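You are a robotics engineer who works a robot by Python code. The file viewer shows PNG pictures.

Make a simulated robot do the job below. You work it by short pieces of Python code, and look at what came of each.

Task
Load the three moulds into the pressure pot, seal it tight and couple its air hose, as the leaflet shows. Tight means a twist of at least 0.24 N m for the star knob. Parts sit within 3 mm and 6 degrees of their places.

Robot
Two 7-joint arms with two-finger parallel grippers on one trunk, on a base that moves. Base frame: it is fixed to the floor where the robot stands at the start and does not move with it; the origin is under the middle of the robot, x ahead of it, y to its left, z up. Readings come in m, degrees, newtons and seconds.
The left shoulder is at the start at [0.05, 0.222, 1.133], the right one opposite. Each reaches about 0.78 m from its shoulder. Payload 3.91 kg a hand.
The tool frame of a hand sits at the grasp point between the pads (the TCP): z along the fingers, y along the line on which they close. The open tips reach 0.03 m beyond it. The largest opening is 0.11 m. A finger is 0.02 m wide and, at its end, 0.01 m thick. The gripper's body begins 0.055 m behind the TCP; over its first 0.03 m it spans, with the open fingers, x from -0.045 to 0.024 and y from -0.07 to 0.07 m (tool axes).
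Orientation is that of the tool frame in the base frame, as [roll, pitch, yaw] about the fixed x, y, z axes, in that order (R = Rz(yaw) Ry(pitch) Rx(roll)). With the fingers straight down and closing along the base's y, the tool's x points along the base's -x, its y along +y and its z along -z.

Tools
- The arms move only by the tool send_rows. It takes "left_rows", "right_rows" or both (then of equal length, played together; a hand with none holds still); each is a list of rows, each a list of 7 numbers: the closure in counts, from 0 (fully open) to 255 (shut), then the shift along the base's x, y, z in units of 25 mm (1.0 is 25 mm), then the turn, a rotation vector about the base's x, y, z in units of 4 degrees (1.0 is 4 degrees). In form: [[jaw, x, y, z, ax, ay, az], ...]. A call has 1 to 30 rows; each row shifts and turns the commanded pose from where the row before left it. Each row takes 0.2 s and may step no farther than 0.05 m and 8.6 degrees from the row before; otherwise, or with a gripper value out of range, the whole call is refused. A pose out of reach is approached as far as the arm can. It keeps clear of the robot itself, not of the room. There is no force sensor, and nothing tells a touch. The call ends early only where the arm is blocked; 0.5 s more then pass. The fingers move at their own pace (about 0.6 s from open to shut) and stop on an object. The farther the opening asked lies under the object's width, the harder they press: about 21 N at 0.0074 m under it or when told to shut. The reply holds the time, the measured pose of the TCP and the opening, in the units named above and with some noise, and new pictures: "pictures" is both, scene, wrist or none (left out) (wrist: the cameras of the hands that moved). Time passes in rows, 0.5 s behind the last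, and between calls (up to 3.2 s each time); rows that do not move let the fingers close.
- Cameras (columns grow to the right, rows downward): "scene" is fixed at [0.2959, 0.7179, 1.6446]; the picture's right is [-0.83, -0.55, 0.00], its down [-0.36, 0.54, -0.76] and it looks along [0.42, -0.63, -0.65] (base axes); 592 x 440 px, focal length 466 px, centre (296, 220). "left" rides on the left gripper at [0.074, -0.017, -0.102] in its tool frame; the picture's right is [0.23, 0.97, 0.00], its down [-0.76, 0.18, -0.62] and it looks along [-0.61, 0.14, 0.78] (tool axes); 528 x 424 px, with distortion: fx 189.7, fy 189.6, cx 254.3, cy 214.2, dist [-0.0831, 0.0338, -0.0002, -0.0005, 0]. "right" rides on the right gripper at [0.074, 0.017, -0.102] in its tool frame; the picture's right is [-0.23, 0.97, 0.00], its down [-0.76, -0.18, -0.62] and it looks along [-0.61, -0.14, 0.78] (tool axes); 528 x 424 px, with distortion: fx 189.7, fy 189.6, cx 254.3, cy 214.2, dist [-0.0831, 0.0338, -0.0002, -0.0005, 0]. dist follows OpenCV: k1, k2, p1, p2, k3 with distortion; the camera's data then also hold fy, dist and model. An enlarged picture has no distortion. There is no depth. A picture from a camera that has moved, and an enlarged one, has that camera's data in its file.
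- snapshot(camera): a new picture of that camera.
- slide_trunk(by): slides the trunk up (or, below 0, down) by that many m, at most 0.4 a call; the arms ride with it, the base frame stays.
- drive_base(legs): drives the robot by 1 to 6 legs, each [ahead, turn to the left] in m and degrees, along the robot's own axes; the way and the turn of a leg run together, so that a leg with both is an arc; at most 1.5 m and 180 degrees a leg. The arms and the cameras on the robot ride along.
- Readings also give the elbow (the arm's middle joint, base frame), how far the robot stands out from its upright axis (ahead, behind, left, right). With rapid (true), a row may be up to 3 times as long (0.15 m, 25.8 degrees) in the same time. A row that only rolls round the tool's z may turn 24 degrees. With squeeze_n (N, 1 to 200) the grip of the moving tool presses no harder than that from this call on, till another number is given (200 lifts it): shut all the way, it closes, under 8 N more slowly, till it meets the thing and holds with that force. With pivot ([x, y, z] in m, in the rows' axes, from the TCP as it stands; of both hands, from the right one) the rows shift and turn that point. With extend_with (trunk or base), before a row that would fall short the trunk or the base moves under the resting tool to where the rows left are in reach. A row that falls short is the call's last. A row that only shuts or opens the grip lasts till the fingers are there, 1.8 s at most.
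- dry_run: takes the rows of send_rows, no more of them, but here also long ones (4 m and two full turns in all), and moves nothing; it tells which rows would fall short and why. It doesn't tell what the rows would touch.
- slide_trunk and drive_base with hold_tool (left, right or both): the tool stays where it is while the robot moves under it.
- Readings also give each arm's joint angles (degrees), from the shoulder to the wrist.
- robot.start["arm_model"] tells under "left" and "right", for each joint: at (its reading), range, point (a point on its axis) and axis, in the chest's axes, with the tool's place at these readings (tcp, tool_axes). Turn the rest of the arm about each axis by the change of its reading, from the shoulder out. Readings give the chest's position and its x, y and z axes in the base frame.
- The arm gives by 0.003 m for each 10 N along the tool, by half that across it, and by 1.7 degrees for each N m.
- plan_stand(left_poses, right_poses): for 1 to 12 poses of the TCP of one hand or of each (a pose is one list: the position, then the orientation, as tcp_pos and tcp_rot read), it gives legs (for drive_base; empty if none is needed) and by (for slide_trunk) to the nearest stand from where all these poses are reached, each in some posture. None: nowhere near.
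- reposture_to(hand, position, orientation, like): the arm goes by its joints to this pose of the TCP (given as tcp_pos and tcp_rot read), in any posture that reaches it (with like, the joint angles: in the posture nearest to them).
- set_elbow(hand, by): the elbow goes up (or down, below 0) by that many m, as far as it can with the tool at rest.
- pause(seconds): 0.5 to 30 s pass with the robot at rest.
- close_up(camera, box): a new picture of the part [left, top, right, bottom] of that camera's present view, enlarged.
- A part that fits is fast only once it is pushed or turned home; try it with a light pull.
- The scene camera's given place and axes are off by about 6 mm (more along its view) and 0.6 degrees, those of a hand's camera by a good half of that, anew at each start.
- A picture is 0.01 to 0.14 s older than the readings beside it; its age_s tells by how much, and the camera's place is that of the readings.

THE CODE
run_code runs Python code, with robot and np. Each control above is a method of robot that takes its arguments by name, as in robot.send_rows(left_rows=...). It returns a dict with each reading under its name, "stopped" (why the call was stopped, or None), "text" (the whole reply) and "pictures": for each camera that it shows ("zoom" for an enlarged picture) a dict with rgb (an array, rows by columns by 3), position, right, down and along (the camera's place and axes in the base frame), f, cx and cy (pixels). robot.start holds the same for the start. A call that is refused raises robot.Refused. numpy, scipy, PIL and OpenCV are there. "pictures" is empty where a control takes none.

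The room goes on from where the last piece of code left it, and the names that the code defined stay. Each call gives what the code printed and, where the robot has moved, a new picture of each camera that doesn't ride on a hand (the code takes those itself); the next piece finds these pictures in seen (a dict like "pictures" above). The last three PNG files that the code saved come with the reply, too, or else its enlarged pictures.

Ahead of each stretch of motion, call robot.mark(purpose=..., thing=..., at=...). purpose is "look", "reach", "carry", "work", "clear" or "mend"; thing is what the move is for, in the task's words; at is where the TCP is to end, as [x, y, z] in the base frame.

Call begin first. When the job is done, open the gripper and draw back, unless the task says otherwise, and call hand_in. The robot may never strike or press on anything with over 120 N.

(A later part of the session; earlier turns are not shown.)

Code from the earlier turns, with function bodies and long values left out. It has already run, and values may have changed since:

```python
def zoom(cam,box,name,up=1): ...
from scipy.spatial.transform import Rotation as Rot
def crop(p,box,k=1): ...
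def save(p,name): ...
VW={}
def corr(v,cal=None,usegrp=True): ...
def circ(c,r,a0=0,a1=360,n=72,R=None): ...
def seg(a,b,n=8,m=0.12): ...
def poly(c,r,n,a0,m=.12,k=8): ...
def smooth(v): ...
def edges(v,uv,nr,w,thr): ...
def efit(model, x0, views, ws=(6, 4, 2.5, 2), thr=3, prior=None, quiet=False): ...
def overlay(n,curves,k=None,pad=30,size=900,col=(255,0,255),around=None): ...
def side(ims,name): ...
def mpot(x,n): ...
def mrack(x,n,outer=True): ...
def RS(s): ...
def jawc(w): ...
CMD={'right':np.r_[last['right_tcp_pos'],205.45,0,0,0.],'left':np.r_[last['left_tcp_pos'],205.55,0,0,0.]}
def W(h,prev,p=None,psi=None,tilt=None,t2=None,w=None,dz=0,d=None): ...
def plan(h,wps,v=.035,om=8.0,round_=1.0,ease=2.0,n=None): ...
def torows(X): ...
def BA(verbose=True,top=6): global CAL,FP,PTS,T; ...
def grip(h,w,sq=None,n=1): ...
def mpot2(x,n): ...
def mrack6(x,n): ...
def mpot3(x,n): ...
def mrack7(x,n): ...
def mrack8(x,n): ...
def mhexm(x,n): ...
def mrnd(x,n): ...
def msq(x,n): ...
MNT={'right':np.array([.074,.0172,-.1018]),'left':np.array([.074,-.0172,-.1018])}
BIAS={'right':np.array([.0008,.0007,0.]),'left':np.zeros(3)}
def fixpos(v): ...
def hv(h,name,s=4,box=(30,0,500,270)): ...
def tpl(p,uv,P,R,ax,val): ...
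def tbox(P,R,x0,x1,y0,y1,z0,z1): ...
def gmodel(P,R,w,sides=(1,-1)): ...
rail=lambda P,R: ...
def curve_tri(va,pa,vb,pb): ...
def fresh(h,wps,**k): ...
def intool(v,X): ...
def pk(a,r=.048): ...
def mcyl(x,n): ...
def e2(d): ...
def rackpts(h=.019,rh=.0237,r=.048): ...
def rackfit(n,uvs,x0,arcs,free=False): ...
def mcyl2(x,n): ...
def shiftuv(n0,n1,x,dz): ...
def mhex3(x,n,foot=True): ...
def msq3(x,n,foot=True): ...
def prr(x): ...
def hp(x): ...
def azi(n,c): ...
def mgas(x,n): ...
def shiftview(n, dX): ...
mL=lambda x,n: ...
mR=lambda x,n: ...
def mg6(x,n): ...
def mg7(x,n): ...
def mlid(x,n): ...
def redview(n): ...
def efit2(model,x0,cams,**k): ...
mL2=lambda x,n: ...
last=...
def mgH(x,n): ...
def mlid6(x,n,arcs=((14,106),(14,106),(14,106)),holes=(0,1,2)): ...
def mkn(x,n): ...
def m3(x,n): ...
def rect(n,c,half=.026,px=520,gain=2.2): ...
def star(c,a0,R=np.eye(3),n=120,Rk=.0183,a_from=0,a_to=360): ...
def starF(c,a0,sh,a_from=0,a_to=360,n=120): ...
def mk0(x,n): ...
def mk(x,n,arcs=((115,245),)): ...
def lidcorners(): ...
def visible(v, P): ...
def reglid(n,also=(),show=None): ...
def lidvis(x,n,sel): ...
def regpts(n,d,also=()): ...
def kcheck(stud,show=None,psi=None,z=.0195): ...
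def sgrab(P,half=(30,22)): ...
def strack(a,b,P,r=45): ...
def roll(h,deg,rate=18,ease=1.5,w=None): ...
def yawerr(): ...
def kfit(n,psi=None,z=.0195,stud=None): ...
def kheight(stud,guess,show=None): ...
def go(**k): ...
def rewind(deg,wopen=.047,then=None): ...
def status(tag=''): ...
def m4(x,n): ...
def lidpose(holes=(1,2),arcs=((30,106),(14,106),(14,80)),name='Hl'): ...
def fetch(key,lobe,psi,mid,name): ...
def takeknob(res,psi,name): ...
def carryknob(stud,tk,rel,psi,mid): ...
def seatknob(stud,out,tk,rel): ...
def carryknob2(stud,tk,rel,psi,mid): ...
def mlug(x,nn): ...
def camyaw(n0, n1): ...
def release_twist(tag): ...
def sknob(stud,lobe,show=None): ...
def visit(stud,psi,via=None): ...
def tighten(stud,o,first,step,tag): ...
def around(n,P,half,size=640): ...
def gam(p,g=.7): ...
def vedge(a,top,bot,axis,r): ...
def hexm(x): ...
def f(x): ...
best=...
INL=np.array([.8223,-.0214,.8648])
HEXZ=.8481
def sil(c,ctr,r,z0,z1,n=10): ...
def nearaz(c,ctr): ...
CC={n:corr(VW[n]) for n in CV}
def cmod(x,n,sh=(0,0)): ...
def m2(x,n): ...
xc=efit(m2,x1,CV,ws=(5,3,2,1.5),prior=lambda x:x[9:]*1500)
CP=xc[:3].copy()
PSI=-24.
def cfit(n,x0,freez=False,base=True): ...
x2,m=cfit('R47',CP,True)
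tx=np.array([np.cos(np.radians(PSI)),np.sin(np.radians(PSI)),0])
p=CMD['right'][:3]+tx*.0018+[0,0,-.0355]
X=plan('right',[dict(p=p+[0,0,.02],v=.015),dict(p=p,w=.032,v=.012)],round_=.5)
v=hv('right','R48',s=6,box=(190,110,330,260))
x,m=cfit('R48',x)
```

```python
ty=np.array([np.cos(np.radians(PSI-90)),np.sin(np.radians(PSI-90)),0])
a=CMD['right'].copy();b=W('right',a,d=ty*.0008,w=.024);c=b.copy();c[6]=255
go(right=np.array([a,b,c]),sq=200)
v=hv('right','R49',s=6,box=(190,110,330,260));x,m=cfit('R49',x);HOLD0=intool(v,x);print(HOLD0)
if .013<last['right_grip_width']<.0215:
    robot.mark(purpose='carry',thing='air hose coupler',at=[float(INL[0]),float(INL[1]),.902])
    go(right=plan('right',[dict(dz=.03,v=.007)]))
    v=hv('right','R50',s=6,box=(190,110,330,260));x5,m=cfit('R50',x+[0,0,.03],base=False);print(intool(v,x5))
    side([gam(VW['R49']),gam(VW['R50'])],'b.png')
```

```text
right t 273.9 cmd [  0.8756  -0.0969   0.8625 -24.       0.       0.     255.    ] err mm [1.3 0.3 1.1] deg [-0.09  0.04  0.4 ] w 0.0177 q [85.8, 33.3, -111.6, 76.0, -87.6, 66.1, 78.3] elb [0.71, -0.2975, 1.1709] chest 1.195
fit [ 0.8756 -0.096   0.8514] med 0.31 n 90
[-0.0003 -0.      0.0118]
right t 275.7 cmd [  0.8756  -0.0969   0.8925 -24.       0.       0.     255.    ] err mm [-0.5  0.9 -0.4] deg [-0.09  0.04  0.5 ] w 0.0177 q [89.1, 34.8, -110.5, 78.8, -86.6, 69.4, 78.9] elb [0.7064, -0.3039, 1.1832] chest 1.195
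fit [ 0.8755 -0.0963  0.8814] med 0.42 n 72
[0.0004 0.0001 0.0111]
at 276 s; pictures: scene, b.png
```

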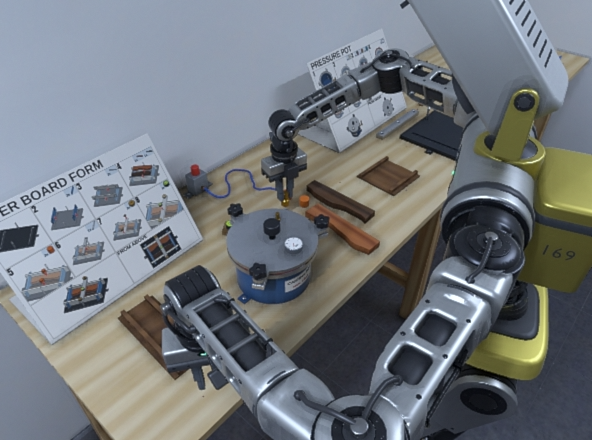

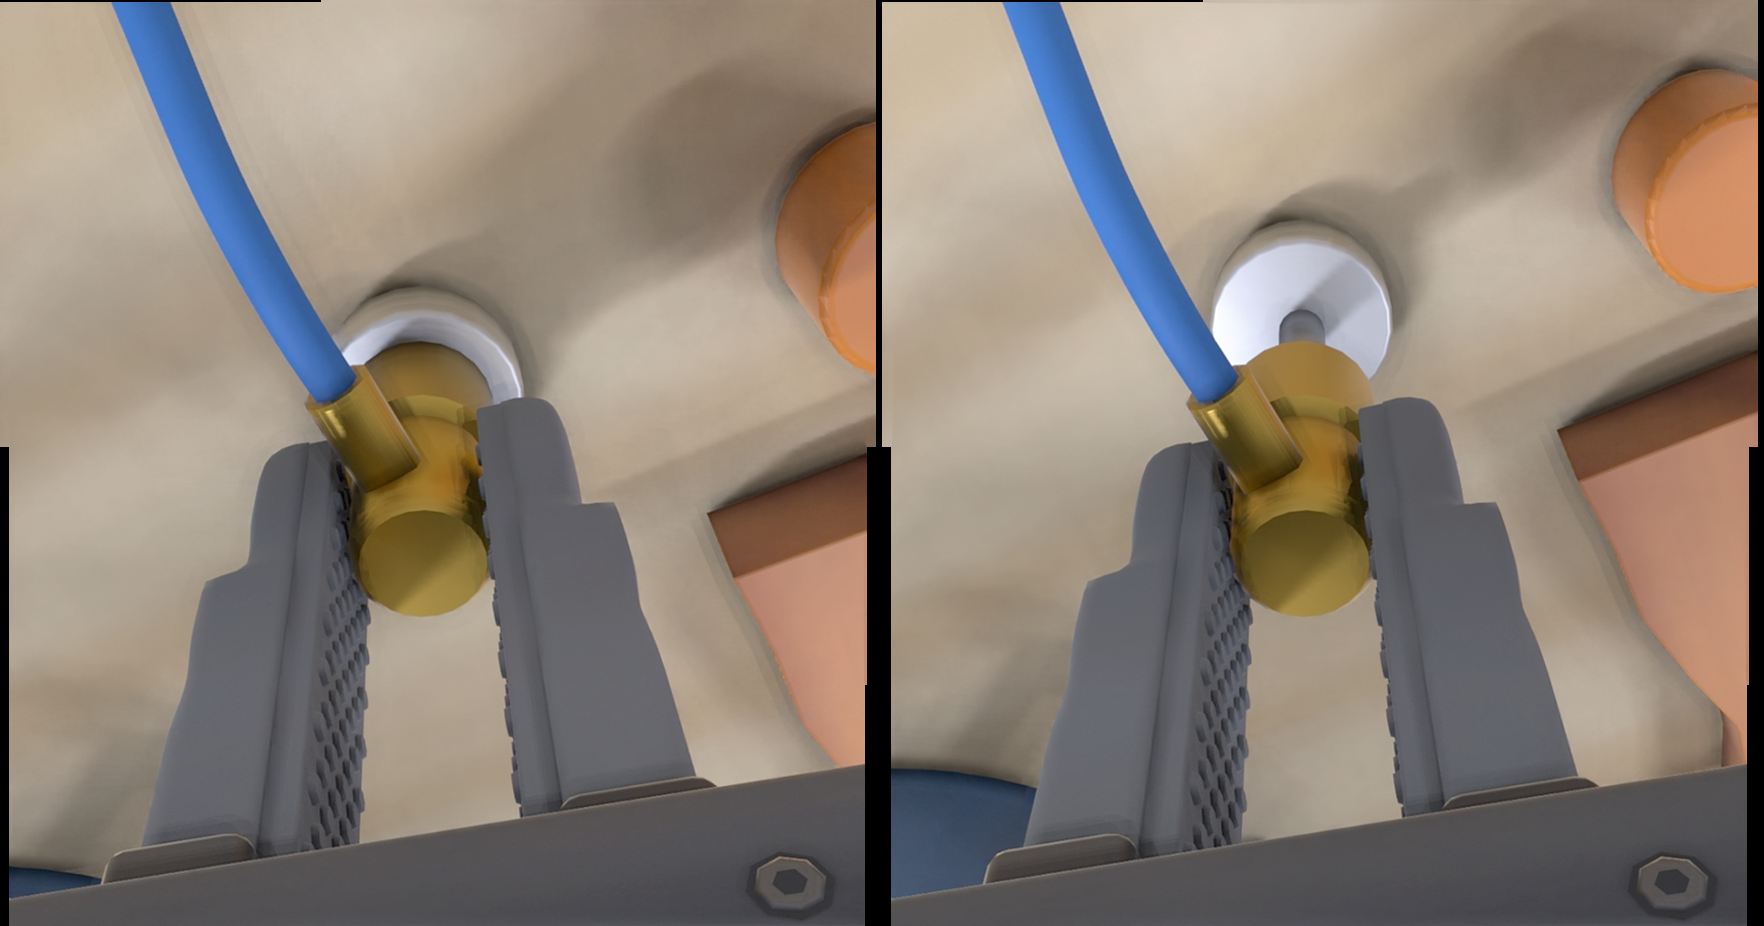

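```python
G0=np.array([.8756,-.0969,.8625])
T=G0+np.r_[INL[:2]-CP[:2],.0865]
X=plan('right',[dict(p=[.868,-.086,.94],v=.025),dict(p=T,v=.022)],round_=1.)
print(np.round(X[:,:3],3))
go(right=X)
v=hv('right','R51',s=6,box=(170,90,350,260));save(gam(v),'a.png')
v=hv('right','R51w');save(gam(v),'b.png')
```

```text
[[ 0.876 -0.097  0.893]
 [ 0.875 -0.096  0.898]
 [ 0.872 -0.092  0.914]
 [ 0.867 -0.085  0.933]
 [ 0.858 -0.072  0.941]
 [ 0.847 -0.056  0.944]
 [ 0.835 -0.039  0.947]
 [ 0.826 -0.027  0.948]
 [ 0.824 -0.023  0.949]]
right t 277.6 cmd [  0.8236  -0.0228   0.949  -24.       0.       0.     255.    ] err mm [-0.9  0.1  0.6] deg [-0.18  0.08  0.4 ] w 0.0177 q [95.9, 29.2, -108.7, 89.9, -84.6, 74.4, 94.6] elb [0.7167, -0.2782, 1.2181] chest 1.1934
at 278 s; pictures: scene, a.png, b.png
```

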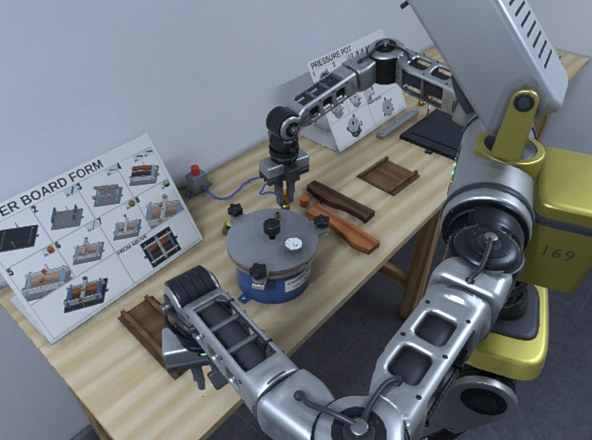

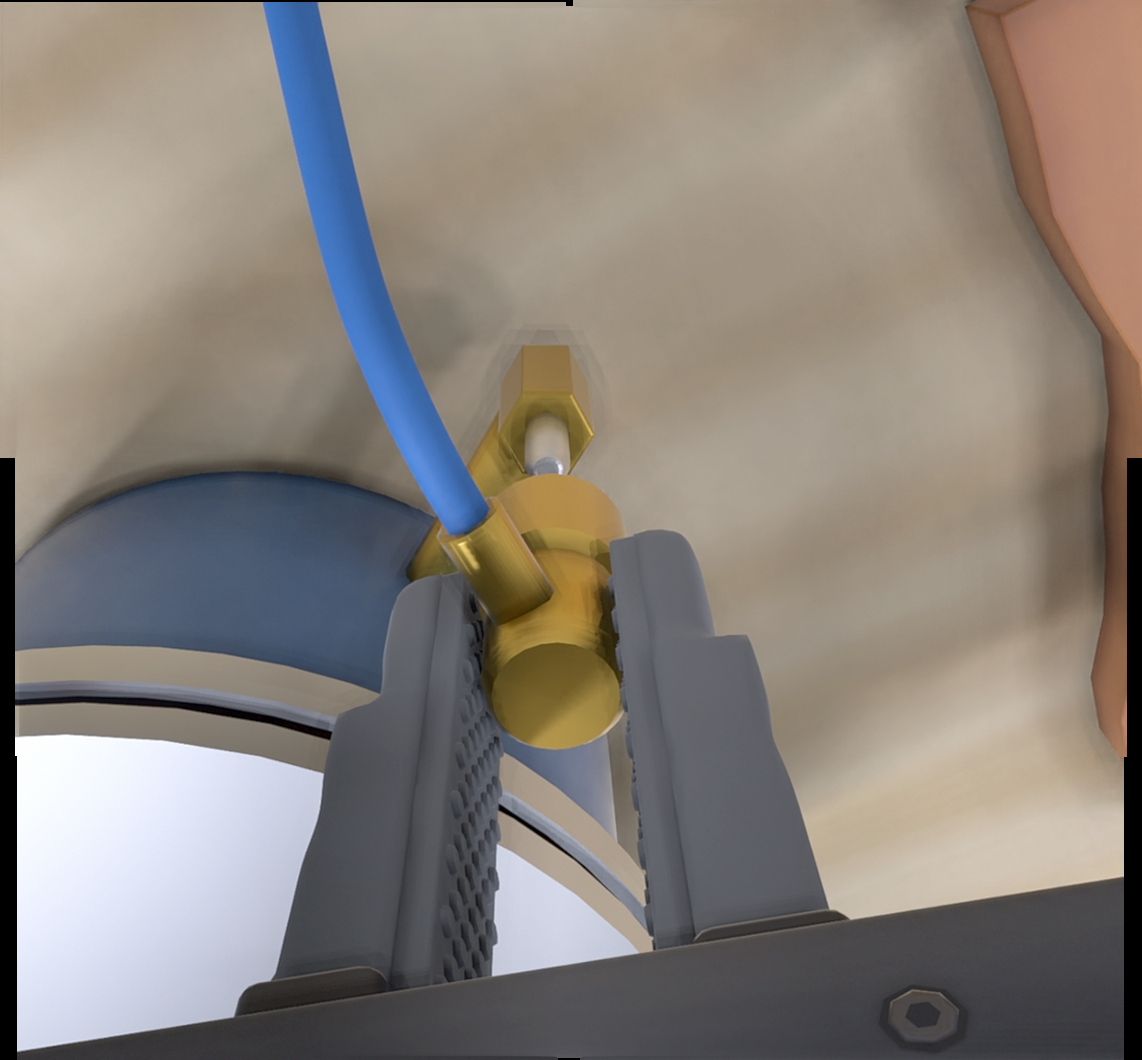

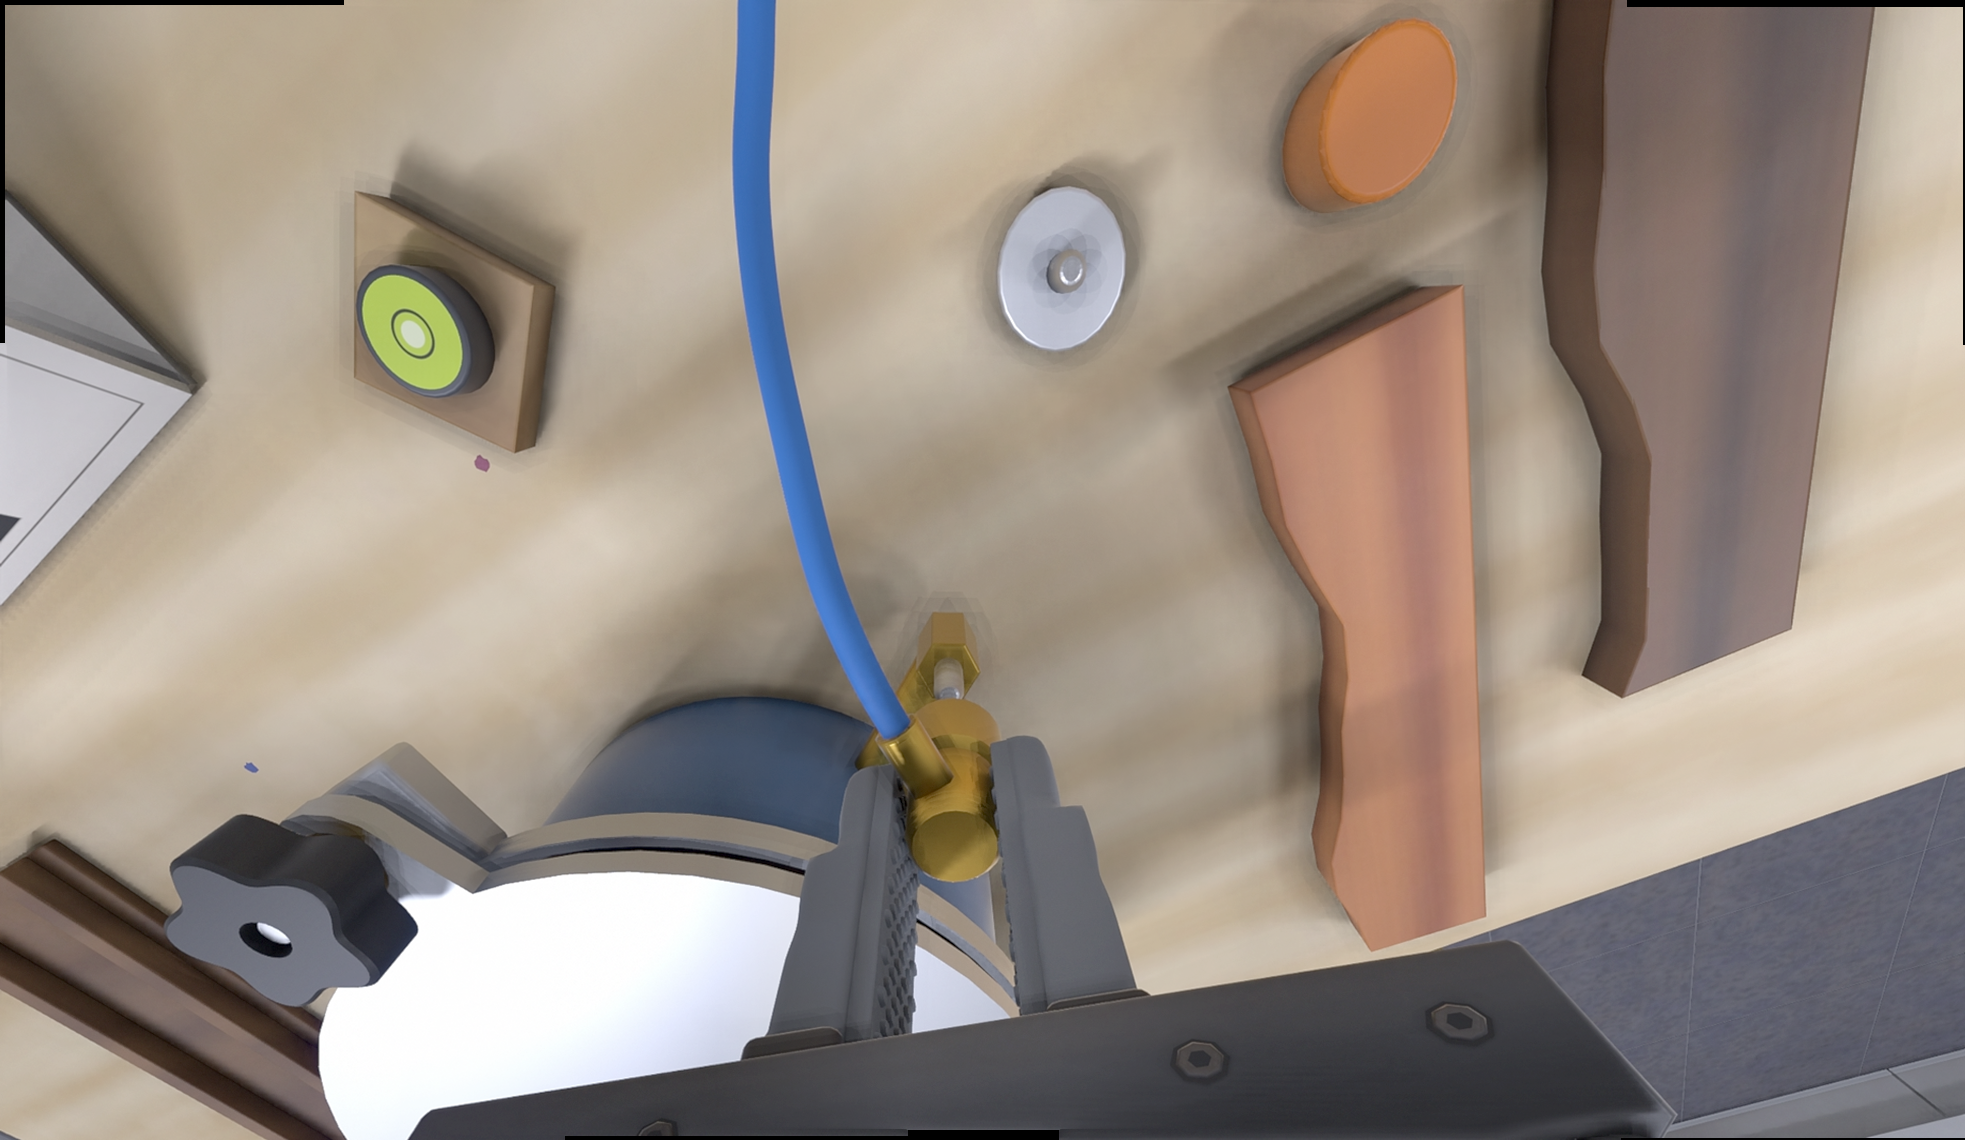

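```python
HX=best.x.copy();CC['R51']=corr(VW['R51'])
def line(a,b,n=8): return a+(b-a)*np.linspace(.12,.88,n)[:,None]
def imod(x,n):
    c=CC[n];y=HX.copy();y[:2]=x[:2];y[[2,3,6]]+=x[2]-HX[2];T,B=hexm(y);az=nearaz(c,x[:2])
    A=(y[5]+60*np.arange(6)-az+180)%360-180;o=np.argsort(A) # corners sorted by azimuth from the camera side
    i0,i1,i2,i3=o[1],o[2],o[3],o[4]
    return [line(B[i1],B[i2]),line(B[i1],T[i1]),line(B[i2],T[i2]),line(B[i0],B[i1]),line(B[i2],B[i3]),line(T[i1],T[i2]),line(T[i2],T[i3]),line(T[i0],T[i1])]+sil(c,x[:2],x[3],y[2]+.002,y[2]+.012,8)
xi=efit(imod,[INL[0],INL[1],HEXZ,.0045],['R51'],ws=(8,4,2,1.5),prior=lambda x:(x[2]-HEXZ)*30000)
# coupler, tilt free
def cmodT(x,n):
    c=CC[n];R=Rot.from_rotvec([x[3],x[4],0]).as_matrix();top=np.array(x[:3]);az=nearaz(c,top)
    P=lambda h:top+R@[0,0,-h]
    return [circ(P(0),xc[3],n=40,R=R),circ(P(xc[2]-xc[7]),xc[6],az-65,az+35,24,R=R),circ(P(xc[2]-xc[5]),xc[6],az-45,az+5,12,R=R)]
res={}
for n in ('R49','R50','R51'):
    CC[n]=corr(VW[n]);v=VW[n];t0=v['P']+v['R']@np.array([0,0,.0114])
    y=efit(cmodT,[*t0,0,0],[n],ws=(6,3,2,1.5),prior=lambda x:(x[2]-t0[2])*30000);res[n]=y
    R=Rot.from_rotvec([y[3],y[4],0]).as_matrix();bot=y[:3]+R@[0,0,-.042]
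    print(n,'top',np.round(intool(v,y[:3])*1e3,2),'bot',np.round(intool(v,bot)*1e3,2),'tilt',np.round(np.degrees(y[3:]),2),'bot world',np.round(bot,4))
print('inlet',xi,'offset mm',np.round((xi[:2]-bot[:2])*1e3,2))
# parking peg as a reference in R50
def pmod(x,n):
    az=nearaz(CC[n],x[:2]);return [circ([x[0],x[1],xc[7]],x[2],az-110,az+100,40),circ([x[0],x[1],xc[7]],x[3],az-80,az+80,16)]
xp=efit(pmod,[.8755,-.0963,.0158,.004],['R50'],ws=(6,3,2,1.5))
y=res['R50'];b50=y[:3]+Rot.from_rotvec([y[3],y[4],0]).as_matrix()@[0,0,-.042];print('peg offset mm',np.round((xp[:2]-b50[:2])*1e3,2))
side([gam(overlay('R51',imod(xi,'R51')+cmodT(res['R51'],'R51'),size=950,pad=40)),gam(overlay('R50',pmod(xp,'R50')+cmodT(res['R50'],'R50'),size=950,pad=40))],'a.png')
```

```text
fit [ 0.8221 -0.0218  0.8481  0.004 ] med 0.42 n 73
fit [ 0.8757 -0.0961  0.8518 -0.0027  0.0022] med 0.2 n 74
R49 top [-0.16 -0.01 11.4 ] bot [-0.2   0.06 53.4 ] tilt [-0.15  0.13] bot world [ 0.8756 -0.0962  0.8098]
fit [ 0.8753 -0.0962  0.8812 -0.0042  0.0022] med 0.2 n 68
R50 top [ 0.2   0.05 11.4 ] bot [ 0.19  0.17 53.4 ] tilt [-0.24  0.12] bot world [ 0.8752 -0.0963  0.8392]
fit [ 0.8228 -0.0223  0.9383 -0.0044  0.0028] med 0.25 n 73
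R51 top [-0.09  0.04 11.4 ] bot [-0.13  0.11 53.4 ] tilt [-0.25  0.16] bot world [ 0.8226 -0.0225  0.8963]
inlet [ 0.8221 -0.0218  0.8481  0.004 ] offset mm [-0.58  0.75]
fit [ 0.8751 -0.097   0.0153  0.004 ] med 0.43 n 53
peg offset mm [-0.1  -0.64]
at 278 s; pictures: a.png
```

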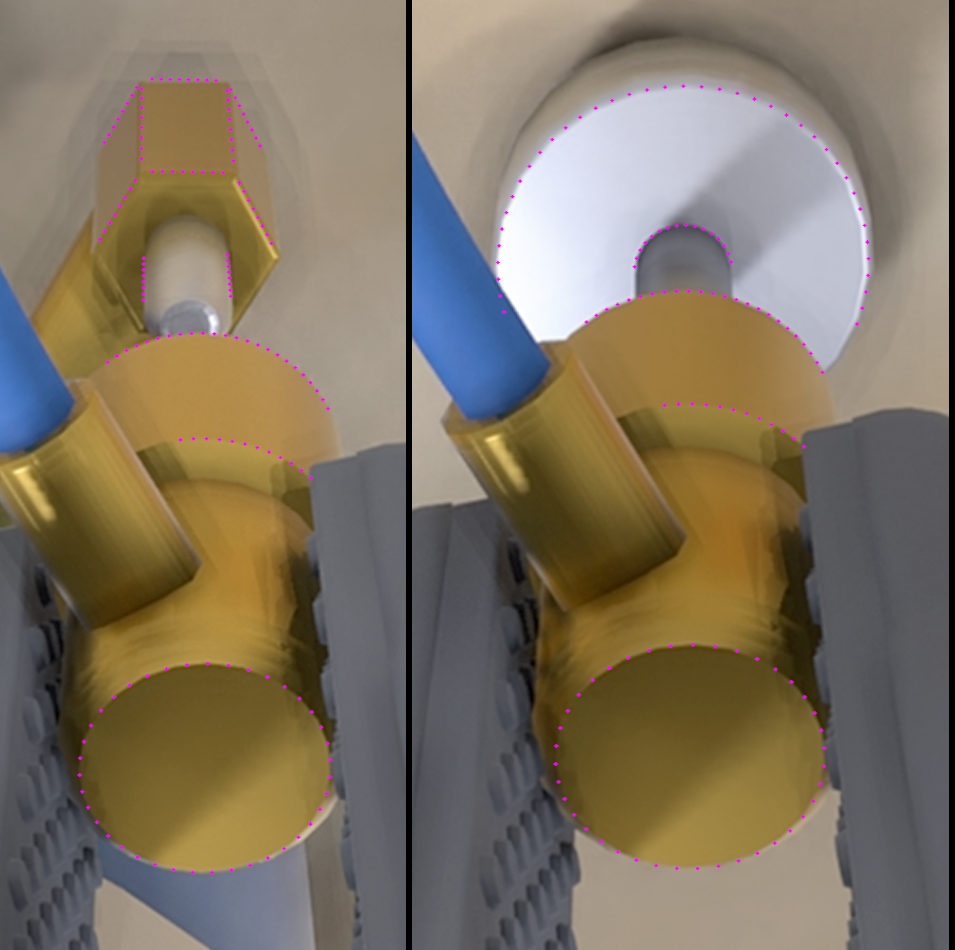

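```python
p=CMD['right'][:3]+[-.0007,.0008,0];p[2]=.921
go(right=plan('right',[dict(p=p+[0,0,.012],v=.012),dict(p=p,v=.009)],round_=.5))
n='R52';v=hv('right',n,s=6,box=(190,110,330,260));CC[n]=corr(v)
def cpose(n,tz=.0114):
    v=VW[n];CC[n]=corr(v);t0=v['P']+v['R']@np.array([0,0,tz])
    y=efit(cmodT,[*t0,0,0],[n],ws=(6,3,2,1.5),prior=lambda x:(x[2]-t0[2])*30000,quiet=True)
    R=Rot.from_rotvec([y[3],y[4],0]).as_matrix();bot=y[:3]+R@[0,0,-.042]
    print(n,'top',np.round(intool(v,y[:3])*1e3,2),'bot',np.round(intool(v,bot)*1e3,2),'tilt',np.round(np.degrees(y[3:]),2),'bot world',np.round(bot,4))
    return y,bot
y,bot=cpose(n)
save(gam(overlay(n,imod(xi,n)+cmodT(y,n),size=1100,pad=100)),'a.png')
```

```text
right t 279.0 cmd [  0.8229  -0.022    0.921  -24.       0.       0.     255.    ] err mm [ 0.1  2.2 -0.2] deg [-0.09  0.04  0.4 ] w 0.0177 q [92.9, 28.1, -109.8, 88.2, -86.7, 71.8, 94.6] elb [0.7123, -0.272, 1.1999] chest 1.1934
R52 top [ 0.15  0.07 11.4 ] bot [ 0.16  0.18 53.4 ] tilt [-0.23  0.09] bot world [ 0.823  -0.0209  0.8679]
at 279 s; pictures: scene, a.png
```

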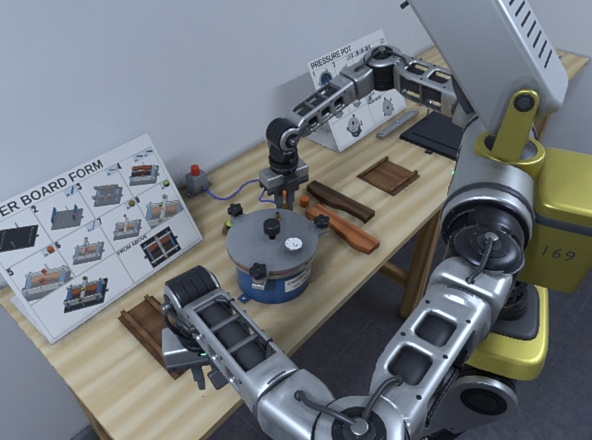

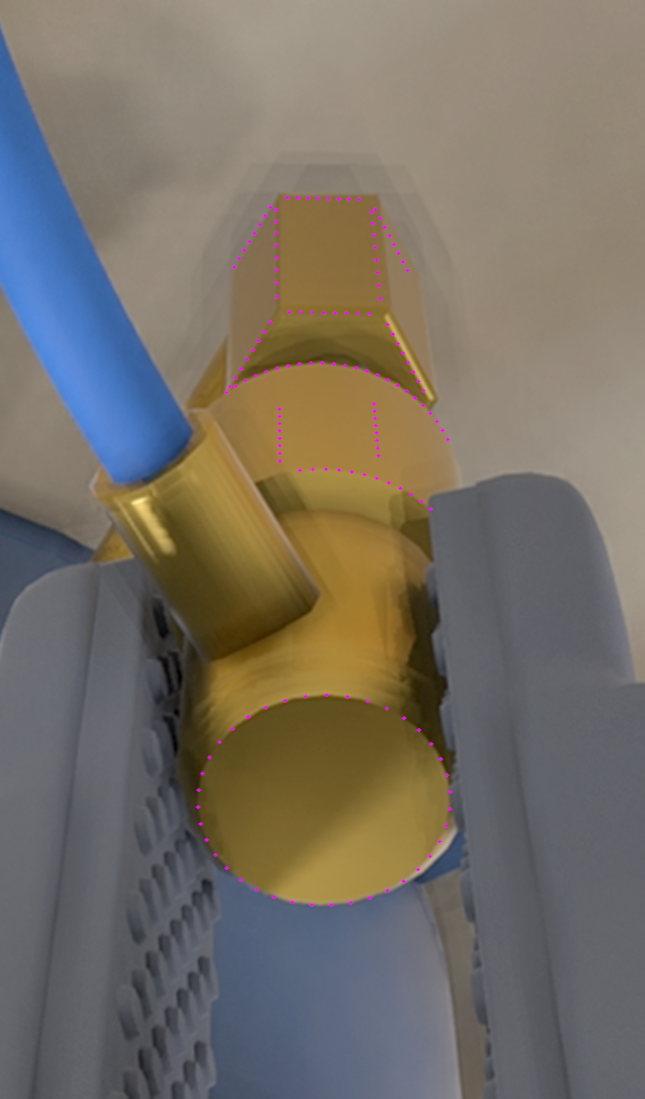

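```python
def imod2(x,n):
    return imod(np.r_[x,.004],n)[:7 if n!='R53' else 5]
for n_ in ('R51','R52'):
    y,bot=cpose(n_)
    xi2=efit(imod2,[.8221,-.0219,HEXZ],[n_],ws=(4,2,1.5),prior=lambda x:(x[2]-HEXZ)*30000)
    print('offset',np.round((xi2[:2]-bot[:2])*1e3,2), 'P',VW[n_]['P'],VW[n_]['P0'],VW[n_]['pos0']-VW[n_]['R']@MNT['right'])
save(gam(overlay('R52',imod2(xi2,'R52')+cmodT(y,'R52')+[np.array([[*xi2[:2],z] for z in np.arange(.82,.912,.004)])],size=1100,pad=50)),'a.png')
```

```text
R51 top [-0.09  0.04 11.4 ] bot [-0.13  0.11 53.4 ] tilt [-0.25  0.16] bot world [ 0.8226 -0.0225  0.8963]
fit [ 0.8221 -0.0217  0.8481] med 0.37 n 48
offset [-0.54  0.77] P [ 0.8229 -0.0223  0.9497] [ 0.8227 -0.0227  0.9496] [ 0.8226 -0.0219  0.9497]
R52 top [ 0.15  0.07 11.4 ] bot [ 0.16  0.18 53.4 ] tilt [-0.23  0.09] bot world [ 0.823  -0.0209  0.8679]
fit [ 0.8223 -0.0224  0.8481] med 0.36 n 46
offset [-0.68 -1.45] P [ 0.8229 -0.0206  0.9213] [ 0.823  -0.0198  0.9208] [ 0.8237 -0.0211  0.9211]
at 279 s; pictures: a.png
```

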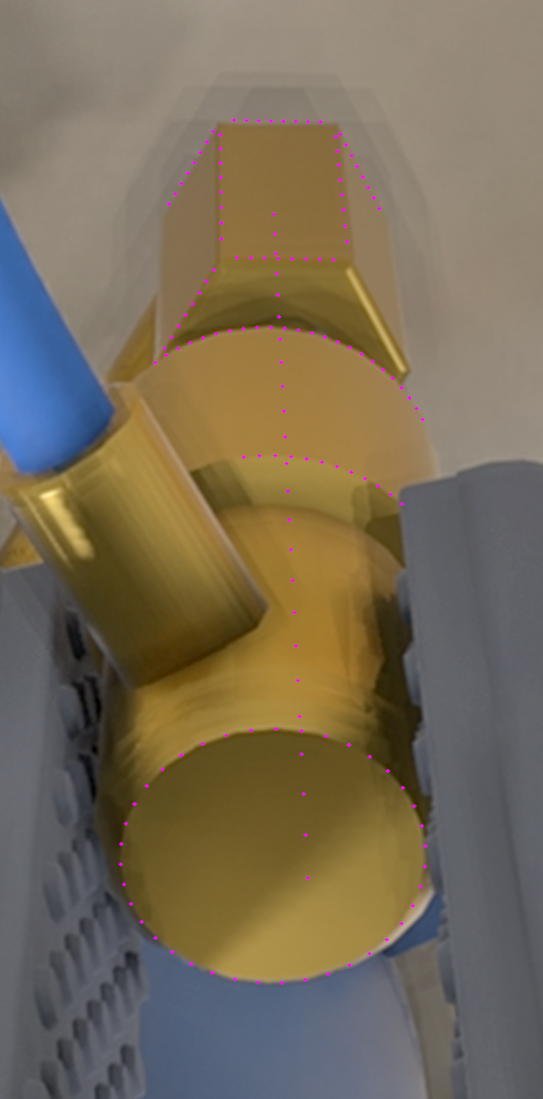

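```python
p=CMD['right'][:3]+[-.0007,-.0012,-.0015]
X=plan('right',[dict(p=p,v=.0015),dict(p=[p[0],p[1],.9085],v=.003)],round_=.4,ease=1.)
print(np.round(X[:,:3],4))
go(right=X)
n='R53';v=hv('right',n,s=6,box=(190,110,330,260));y,bot=cpose(n)
xi2=efit(imod2,[.8221,-.0219,HEXZ],[n],ws=(6,4,2,1.5),prior=lambda x:(x[2]-HEXZ)*30000)
print('offset',np.round((xi2[:2]-bot[:2])*1e3,2),VW[n]['P0'],VW[n]['pos0']-VW[n]['R']@MNT['right'])
save(gam(overlay(n,imod2(xi2,n)+cmodT(y,n),size=1100,pad=80)),'a.png')
```

```text
[[ 0.8229 -0.022   0.921 ]
 [ 0.8227 -0.0224  0.9205]
 [ 0.8223 -0.0231  0.9195]
 [ 0.8222 -0.0232  0.9173]
 [ 0.8222 -0.0232  0.9148]
 [ 0.8222 -0.0232  0.9123]
 [ 0.8222 -0.0232  0.9098]
 [ 0.8222 -0.0232  0.9085]]
right t 280.7 cmd [  0.8222  -0.0232   0.9085 -24.       0.       0.     255.    ] err mm [0.7 0.6 2.4] deg [ 0.05 -0.13  0.6 ] w 0.0177 q [91.7, 28.3, -110.2, 88.2, -87.8, 70.5, 94.6] elb [0.7167, -0.2703, 1.1951] chest 1.1934
R53 top [-0.44 -0.4  11.4 ] bot [-0.55 -0.39 53.4 ] tilt [0.09 0.02] bot world [ 0.822  -0.0218  0.8568]
fit [ 0.822  -0.0215  0.8481] med 0.23 n 33
offset [-0.05  0.33] [ 0.8229 -0.0226  0.9109] [ 0.8219 -0.0221  0.9106]
at 281 s; pictures: scene, a.png
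```

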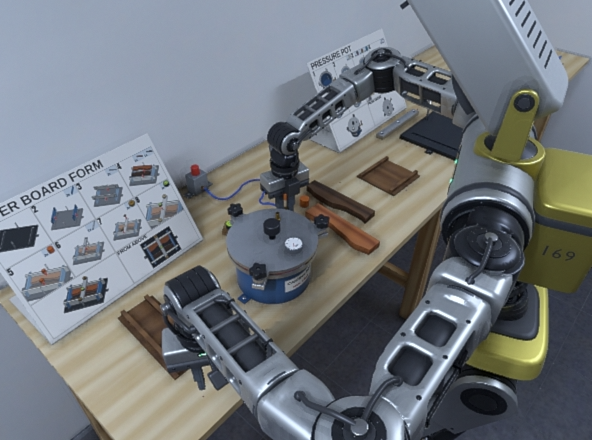

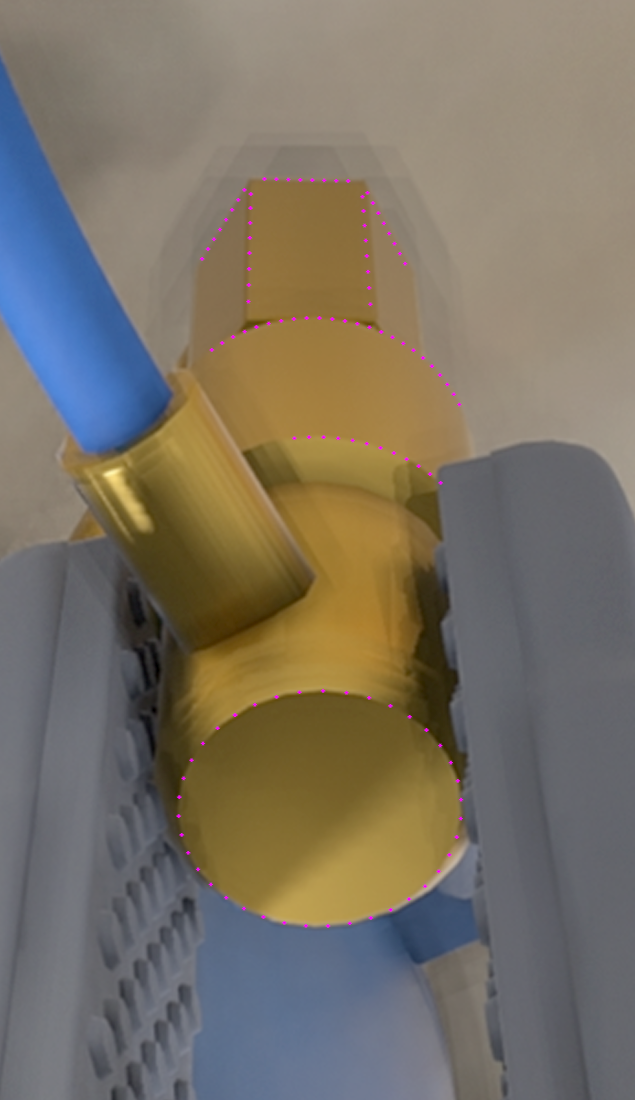

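```python
def zread(k=6):
    return np.mean([np.array(robot.close_up(camera='right',box=[230,150,300,220])['pictures']['zoom']['position'])-RS(CMD['right'])@MNT['right'] for _ in range(k)],0)
P53=zread();print('before',np.round(P53,4))
robot.mark(purpose='work',thing='air hose coupler',at=[.8222,-.0232,.901])
go(right=plan('right',[dict(p=[.8222,-.0230,.895],v=.0028)],ease=1.))
print('after',np.round(zread(),4))
n='R54';v=hv('right',n,s=6,box=(190,110,330,260));y,bot=cpose(n)
side([gam(crop(VW['R53'],[250,150,650,700],1.8)),gam(crop(VW[n],[250,150,650,700],1.8))],'a.png')
```

```text
before [ 0.8221 -0.0216  0.9107]
right t 282.2 cmd [  0.8222  -0.023    0.895  -24.       0.       0.     255.    ] err mm [1.3 0.6 8.7] deg [ 0.01 -0.22  0.4 ] w 0.0177 q [90.7, 27.8, -110.6, 87.5, -88.5, 69.9, 94.7] elb [0.716, -0.2704, 1.1942] chest 1.194
after [ 0.8225 -0.021   0.9031]
R54 top [-0.    0.15 11.4 ] bot [-0.05  0.27 53.4 ] tilt [-0.12 -0.1 ] bot world [ 0.8227 -0.0223  0.847 ]
at 282 s; pictures: scene, a.png
```

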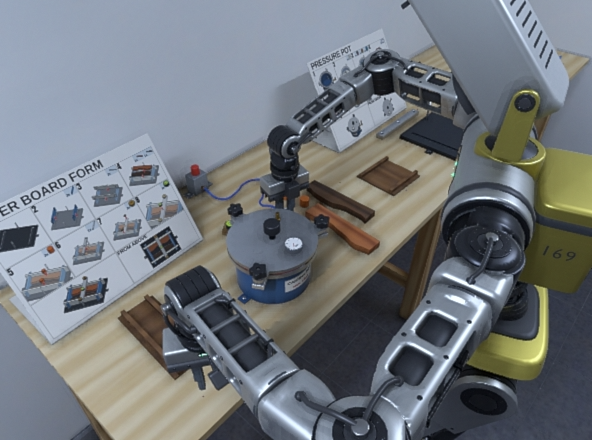

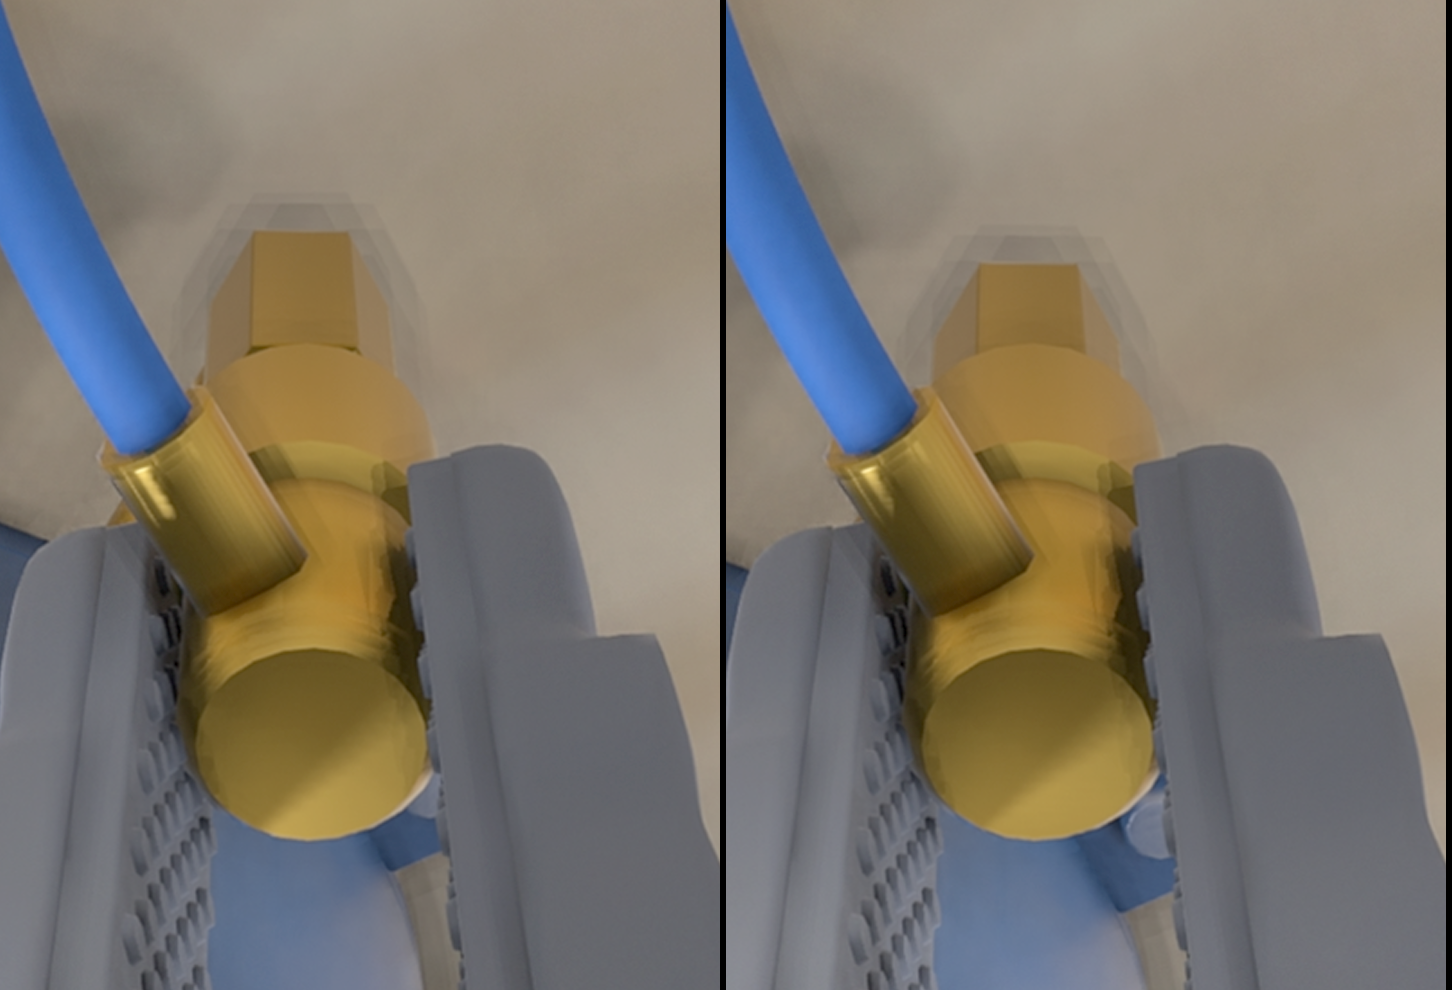

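```python
def depthfit(n):
    # hex on the coupler's axis; only its height is free
    y,bot=cpose(n)
    def mod(x,nn):
        o=imod(np.r_[bot[0]+x[1]*.6,bot[1]+x[1]*.8,x[0],.004],nn);return [o[0],o[1][:4],o[2][:4]]
    x=efit(mod,[bot[2]-(.008 if n=='R53' else .001),0],[n],ws=(8,4,2,1.5),quiet=True)
    print(n,'gap mm',round((bot[2]-x[0])*1e3,2),'side',round(x[1]*1e3,2));return mod(x,n)+cmodT(y,n)
o53=depthfit('R53');o54=depthfit('R54')
# parking peg geometry: base top and tip heights from R50 / R51w
n='R49';y,bot=cpose(n)
def bmod(x,nn):
    az=nearaz(CC[nn],bot);return [circ([bot[0]+x[1]*.6,bot[1]+x[1]*.8,x[0]],.0153,az-60,az+25,24)]
xb=efit(bmod,[bot[2]-.0005,0],[n],ws=(4,2,1.5));print('parked gap mm',(bot[2]-xb[0])*1e3)
side([gam(overlay('R54',o54,size=900,pad=40)),gam(overlay(n,bmod(xb,n)+cmodT(y,n),size=900,pad=40))],'a.png')
v=hv('right','R54w');save(gam(v),'b.png')
```

```text
R53 top [-0.44 -0.4  11.4 ] bot [-0.55 -0.39 53.4 ] tilt [0.09 0.02] bot world [ 0.822  -0.0218  0.8568]
R53 gap mm 7.97 side -0.22
R54 top [-0.    0.15 11.4 ] bot [-0.05  0.27 53.4 ] tilt [-0.12 -0.1 ] bot world [ 0.8227 -0.0223  0.847 ]
R54 gap mm -0.03 side 0.16
R49 top [-0.16 -0.01 11.4 ] bot [-0.2   0.06 53.4 ] tilt [-0.15  0.13] bot world [ 0.8756 -0.0962  0.8098]
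fit [0.8081 0.    ] med 0.45 n 19
parked gap mm 1.7056583664527558
at 282 s; pictures: a.png, b.png
```

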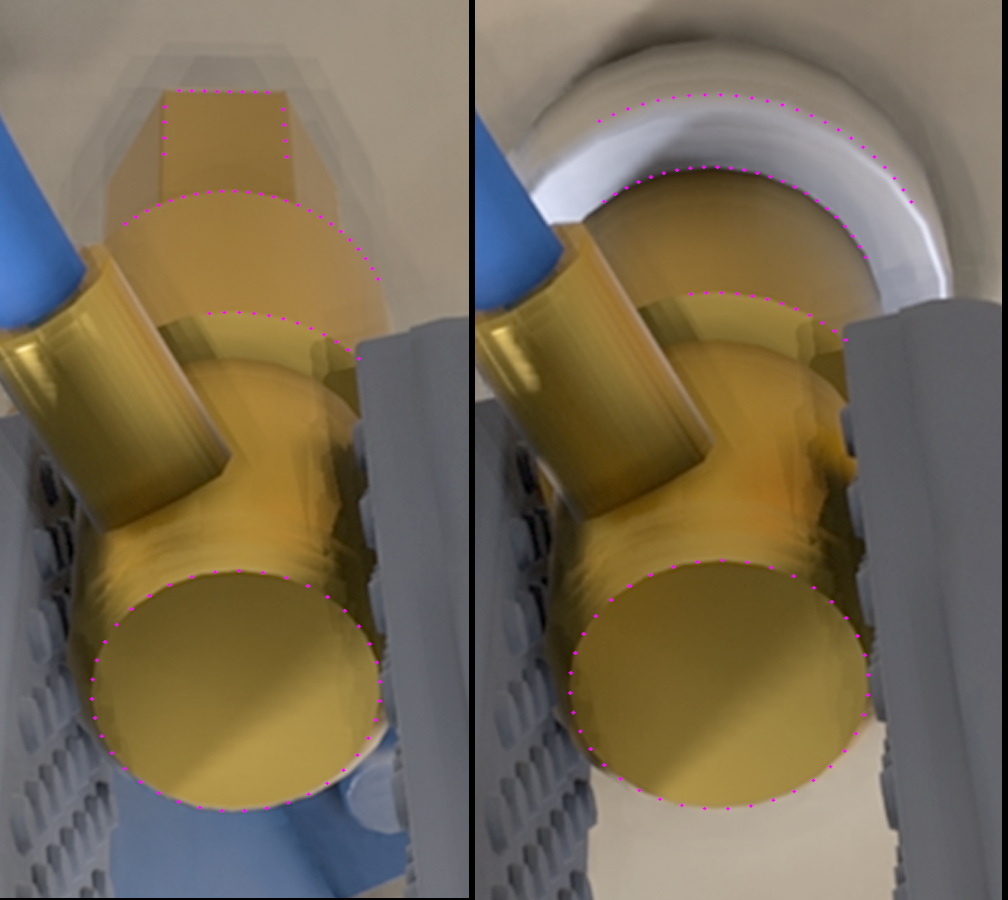

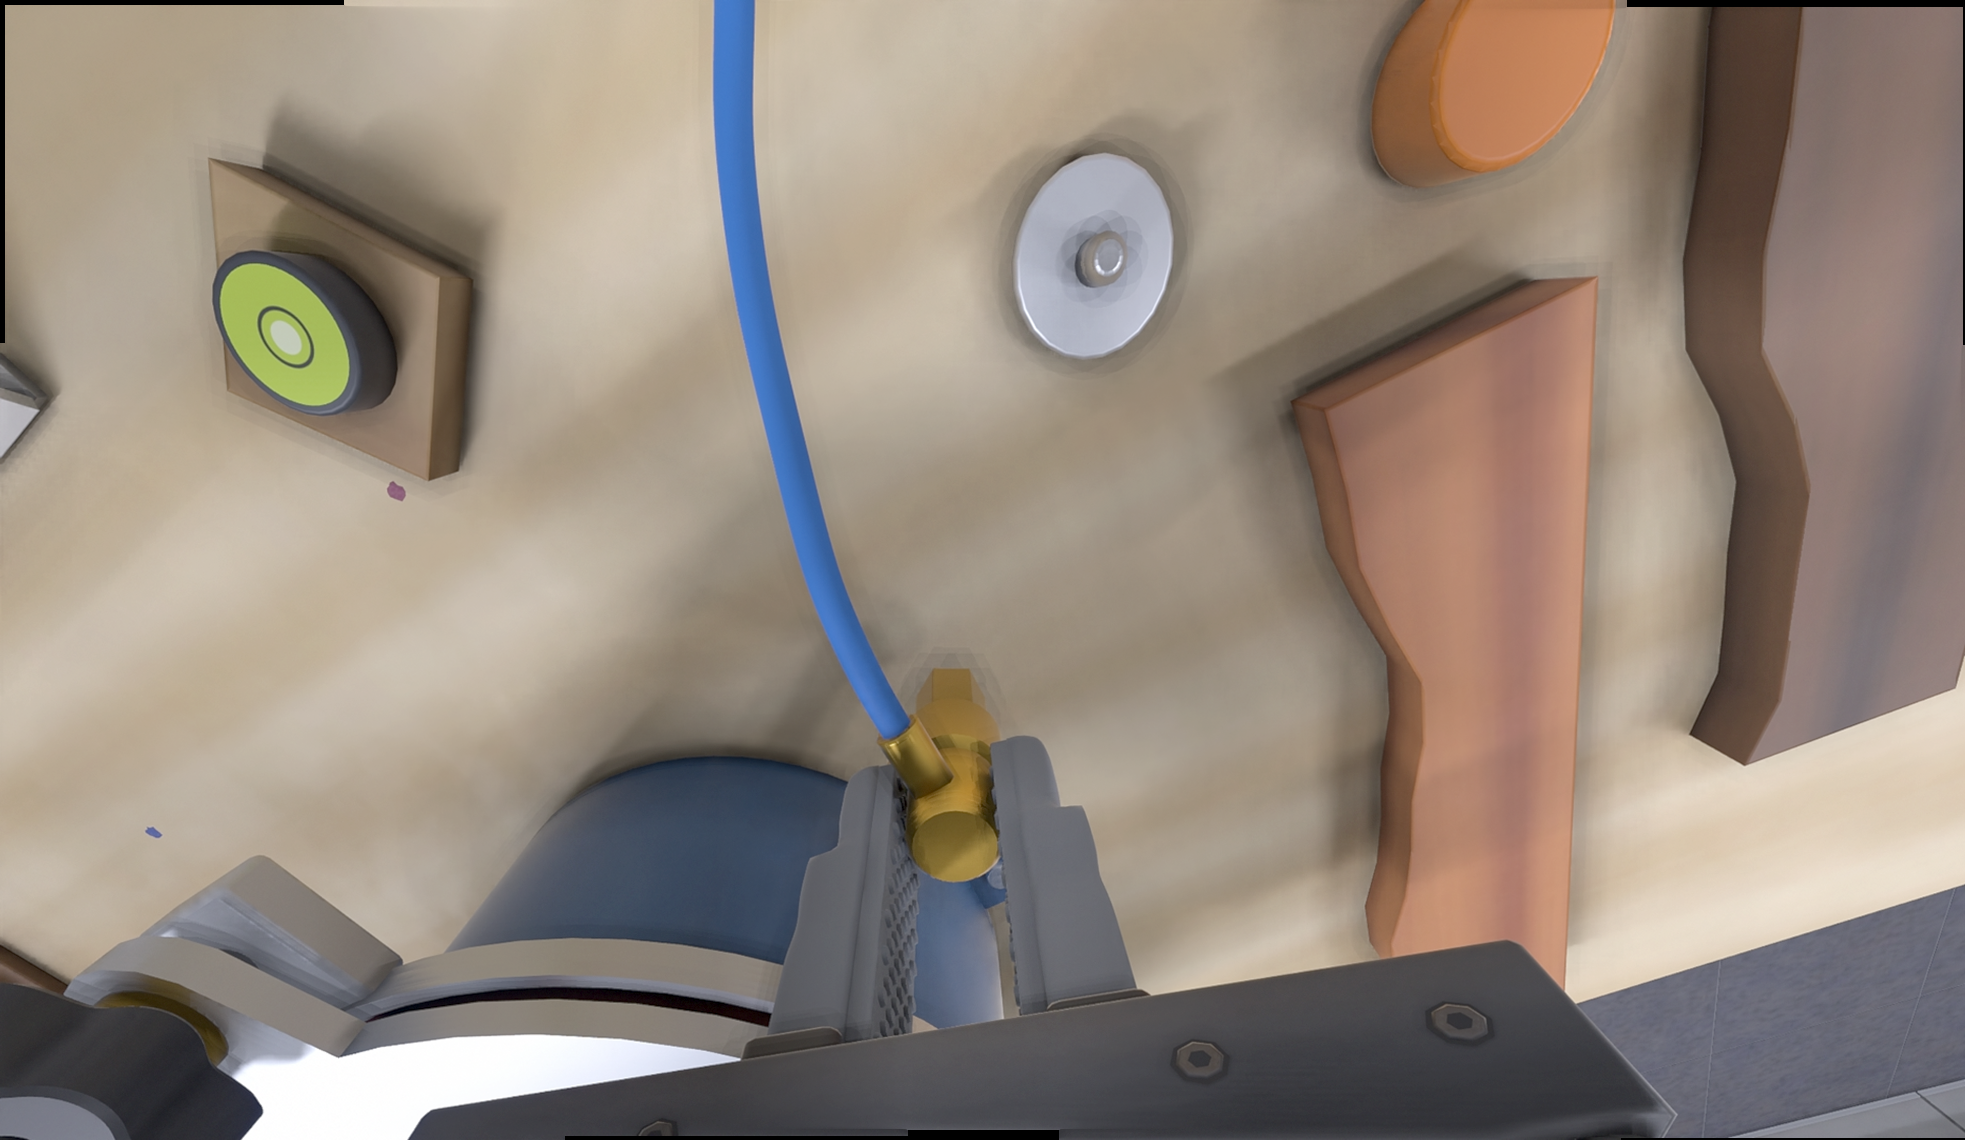

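```python
go(right=plan('right',[dict(p=[.8223,-.0226,.907],v=.004)],ease=1.))
print('pulled',np.round(zread(),4))
n='R55';v=hv('right',n,s=6,box=(190,110,330,260));o55=depthfit(n)
side([gam(crop(VW['R54'],[250,150,650,700],1.8)),gam(crop(VW[n],[250,150,650,700],1.8))],'a.png')
```

```text
right t 283.4 cmd [  0.8223  -0.0226   0.907  -24.       0.       0.     255.    ] err mm [ 1.3  0.2 -3.3] deg [-0.04 -0.09  0.4 ] w 0.0177 q [90.9, 28.0, -110.5, 87.9, -88.5, 70.0, 94.9] elb [0.7149, -0.2736, 1.1928] chest 1.1954
pulled [ 0.8218 -0.021   0.9019]
R55 top [-0.29  0.25 11.4 ] bot [-0.37  0.38 53.4 ] tilt [-0.14  0.09] bot world [ 0.8221 -0.0222  0.8516]
R55 gap mm -0.06 side 0.13
at 283 s; pictures: scene, a.png
```

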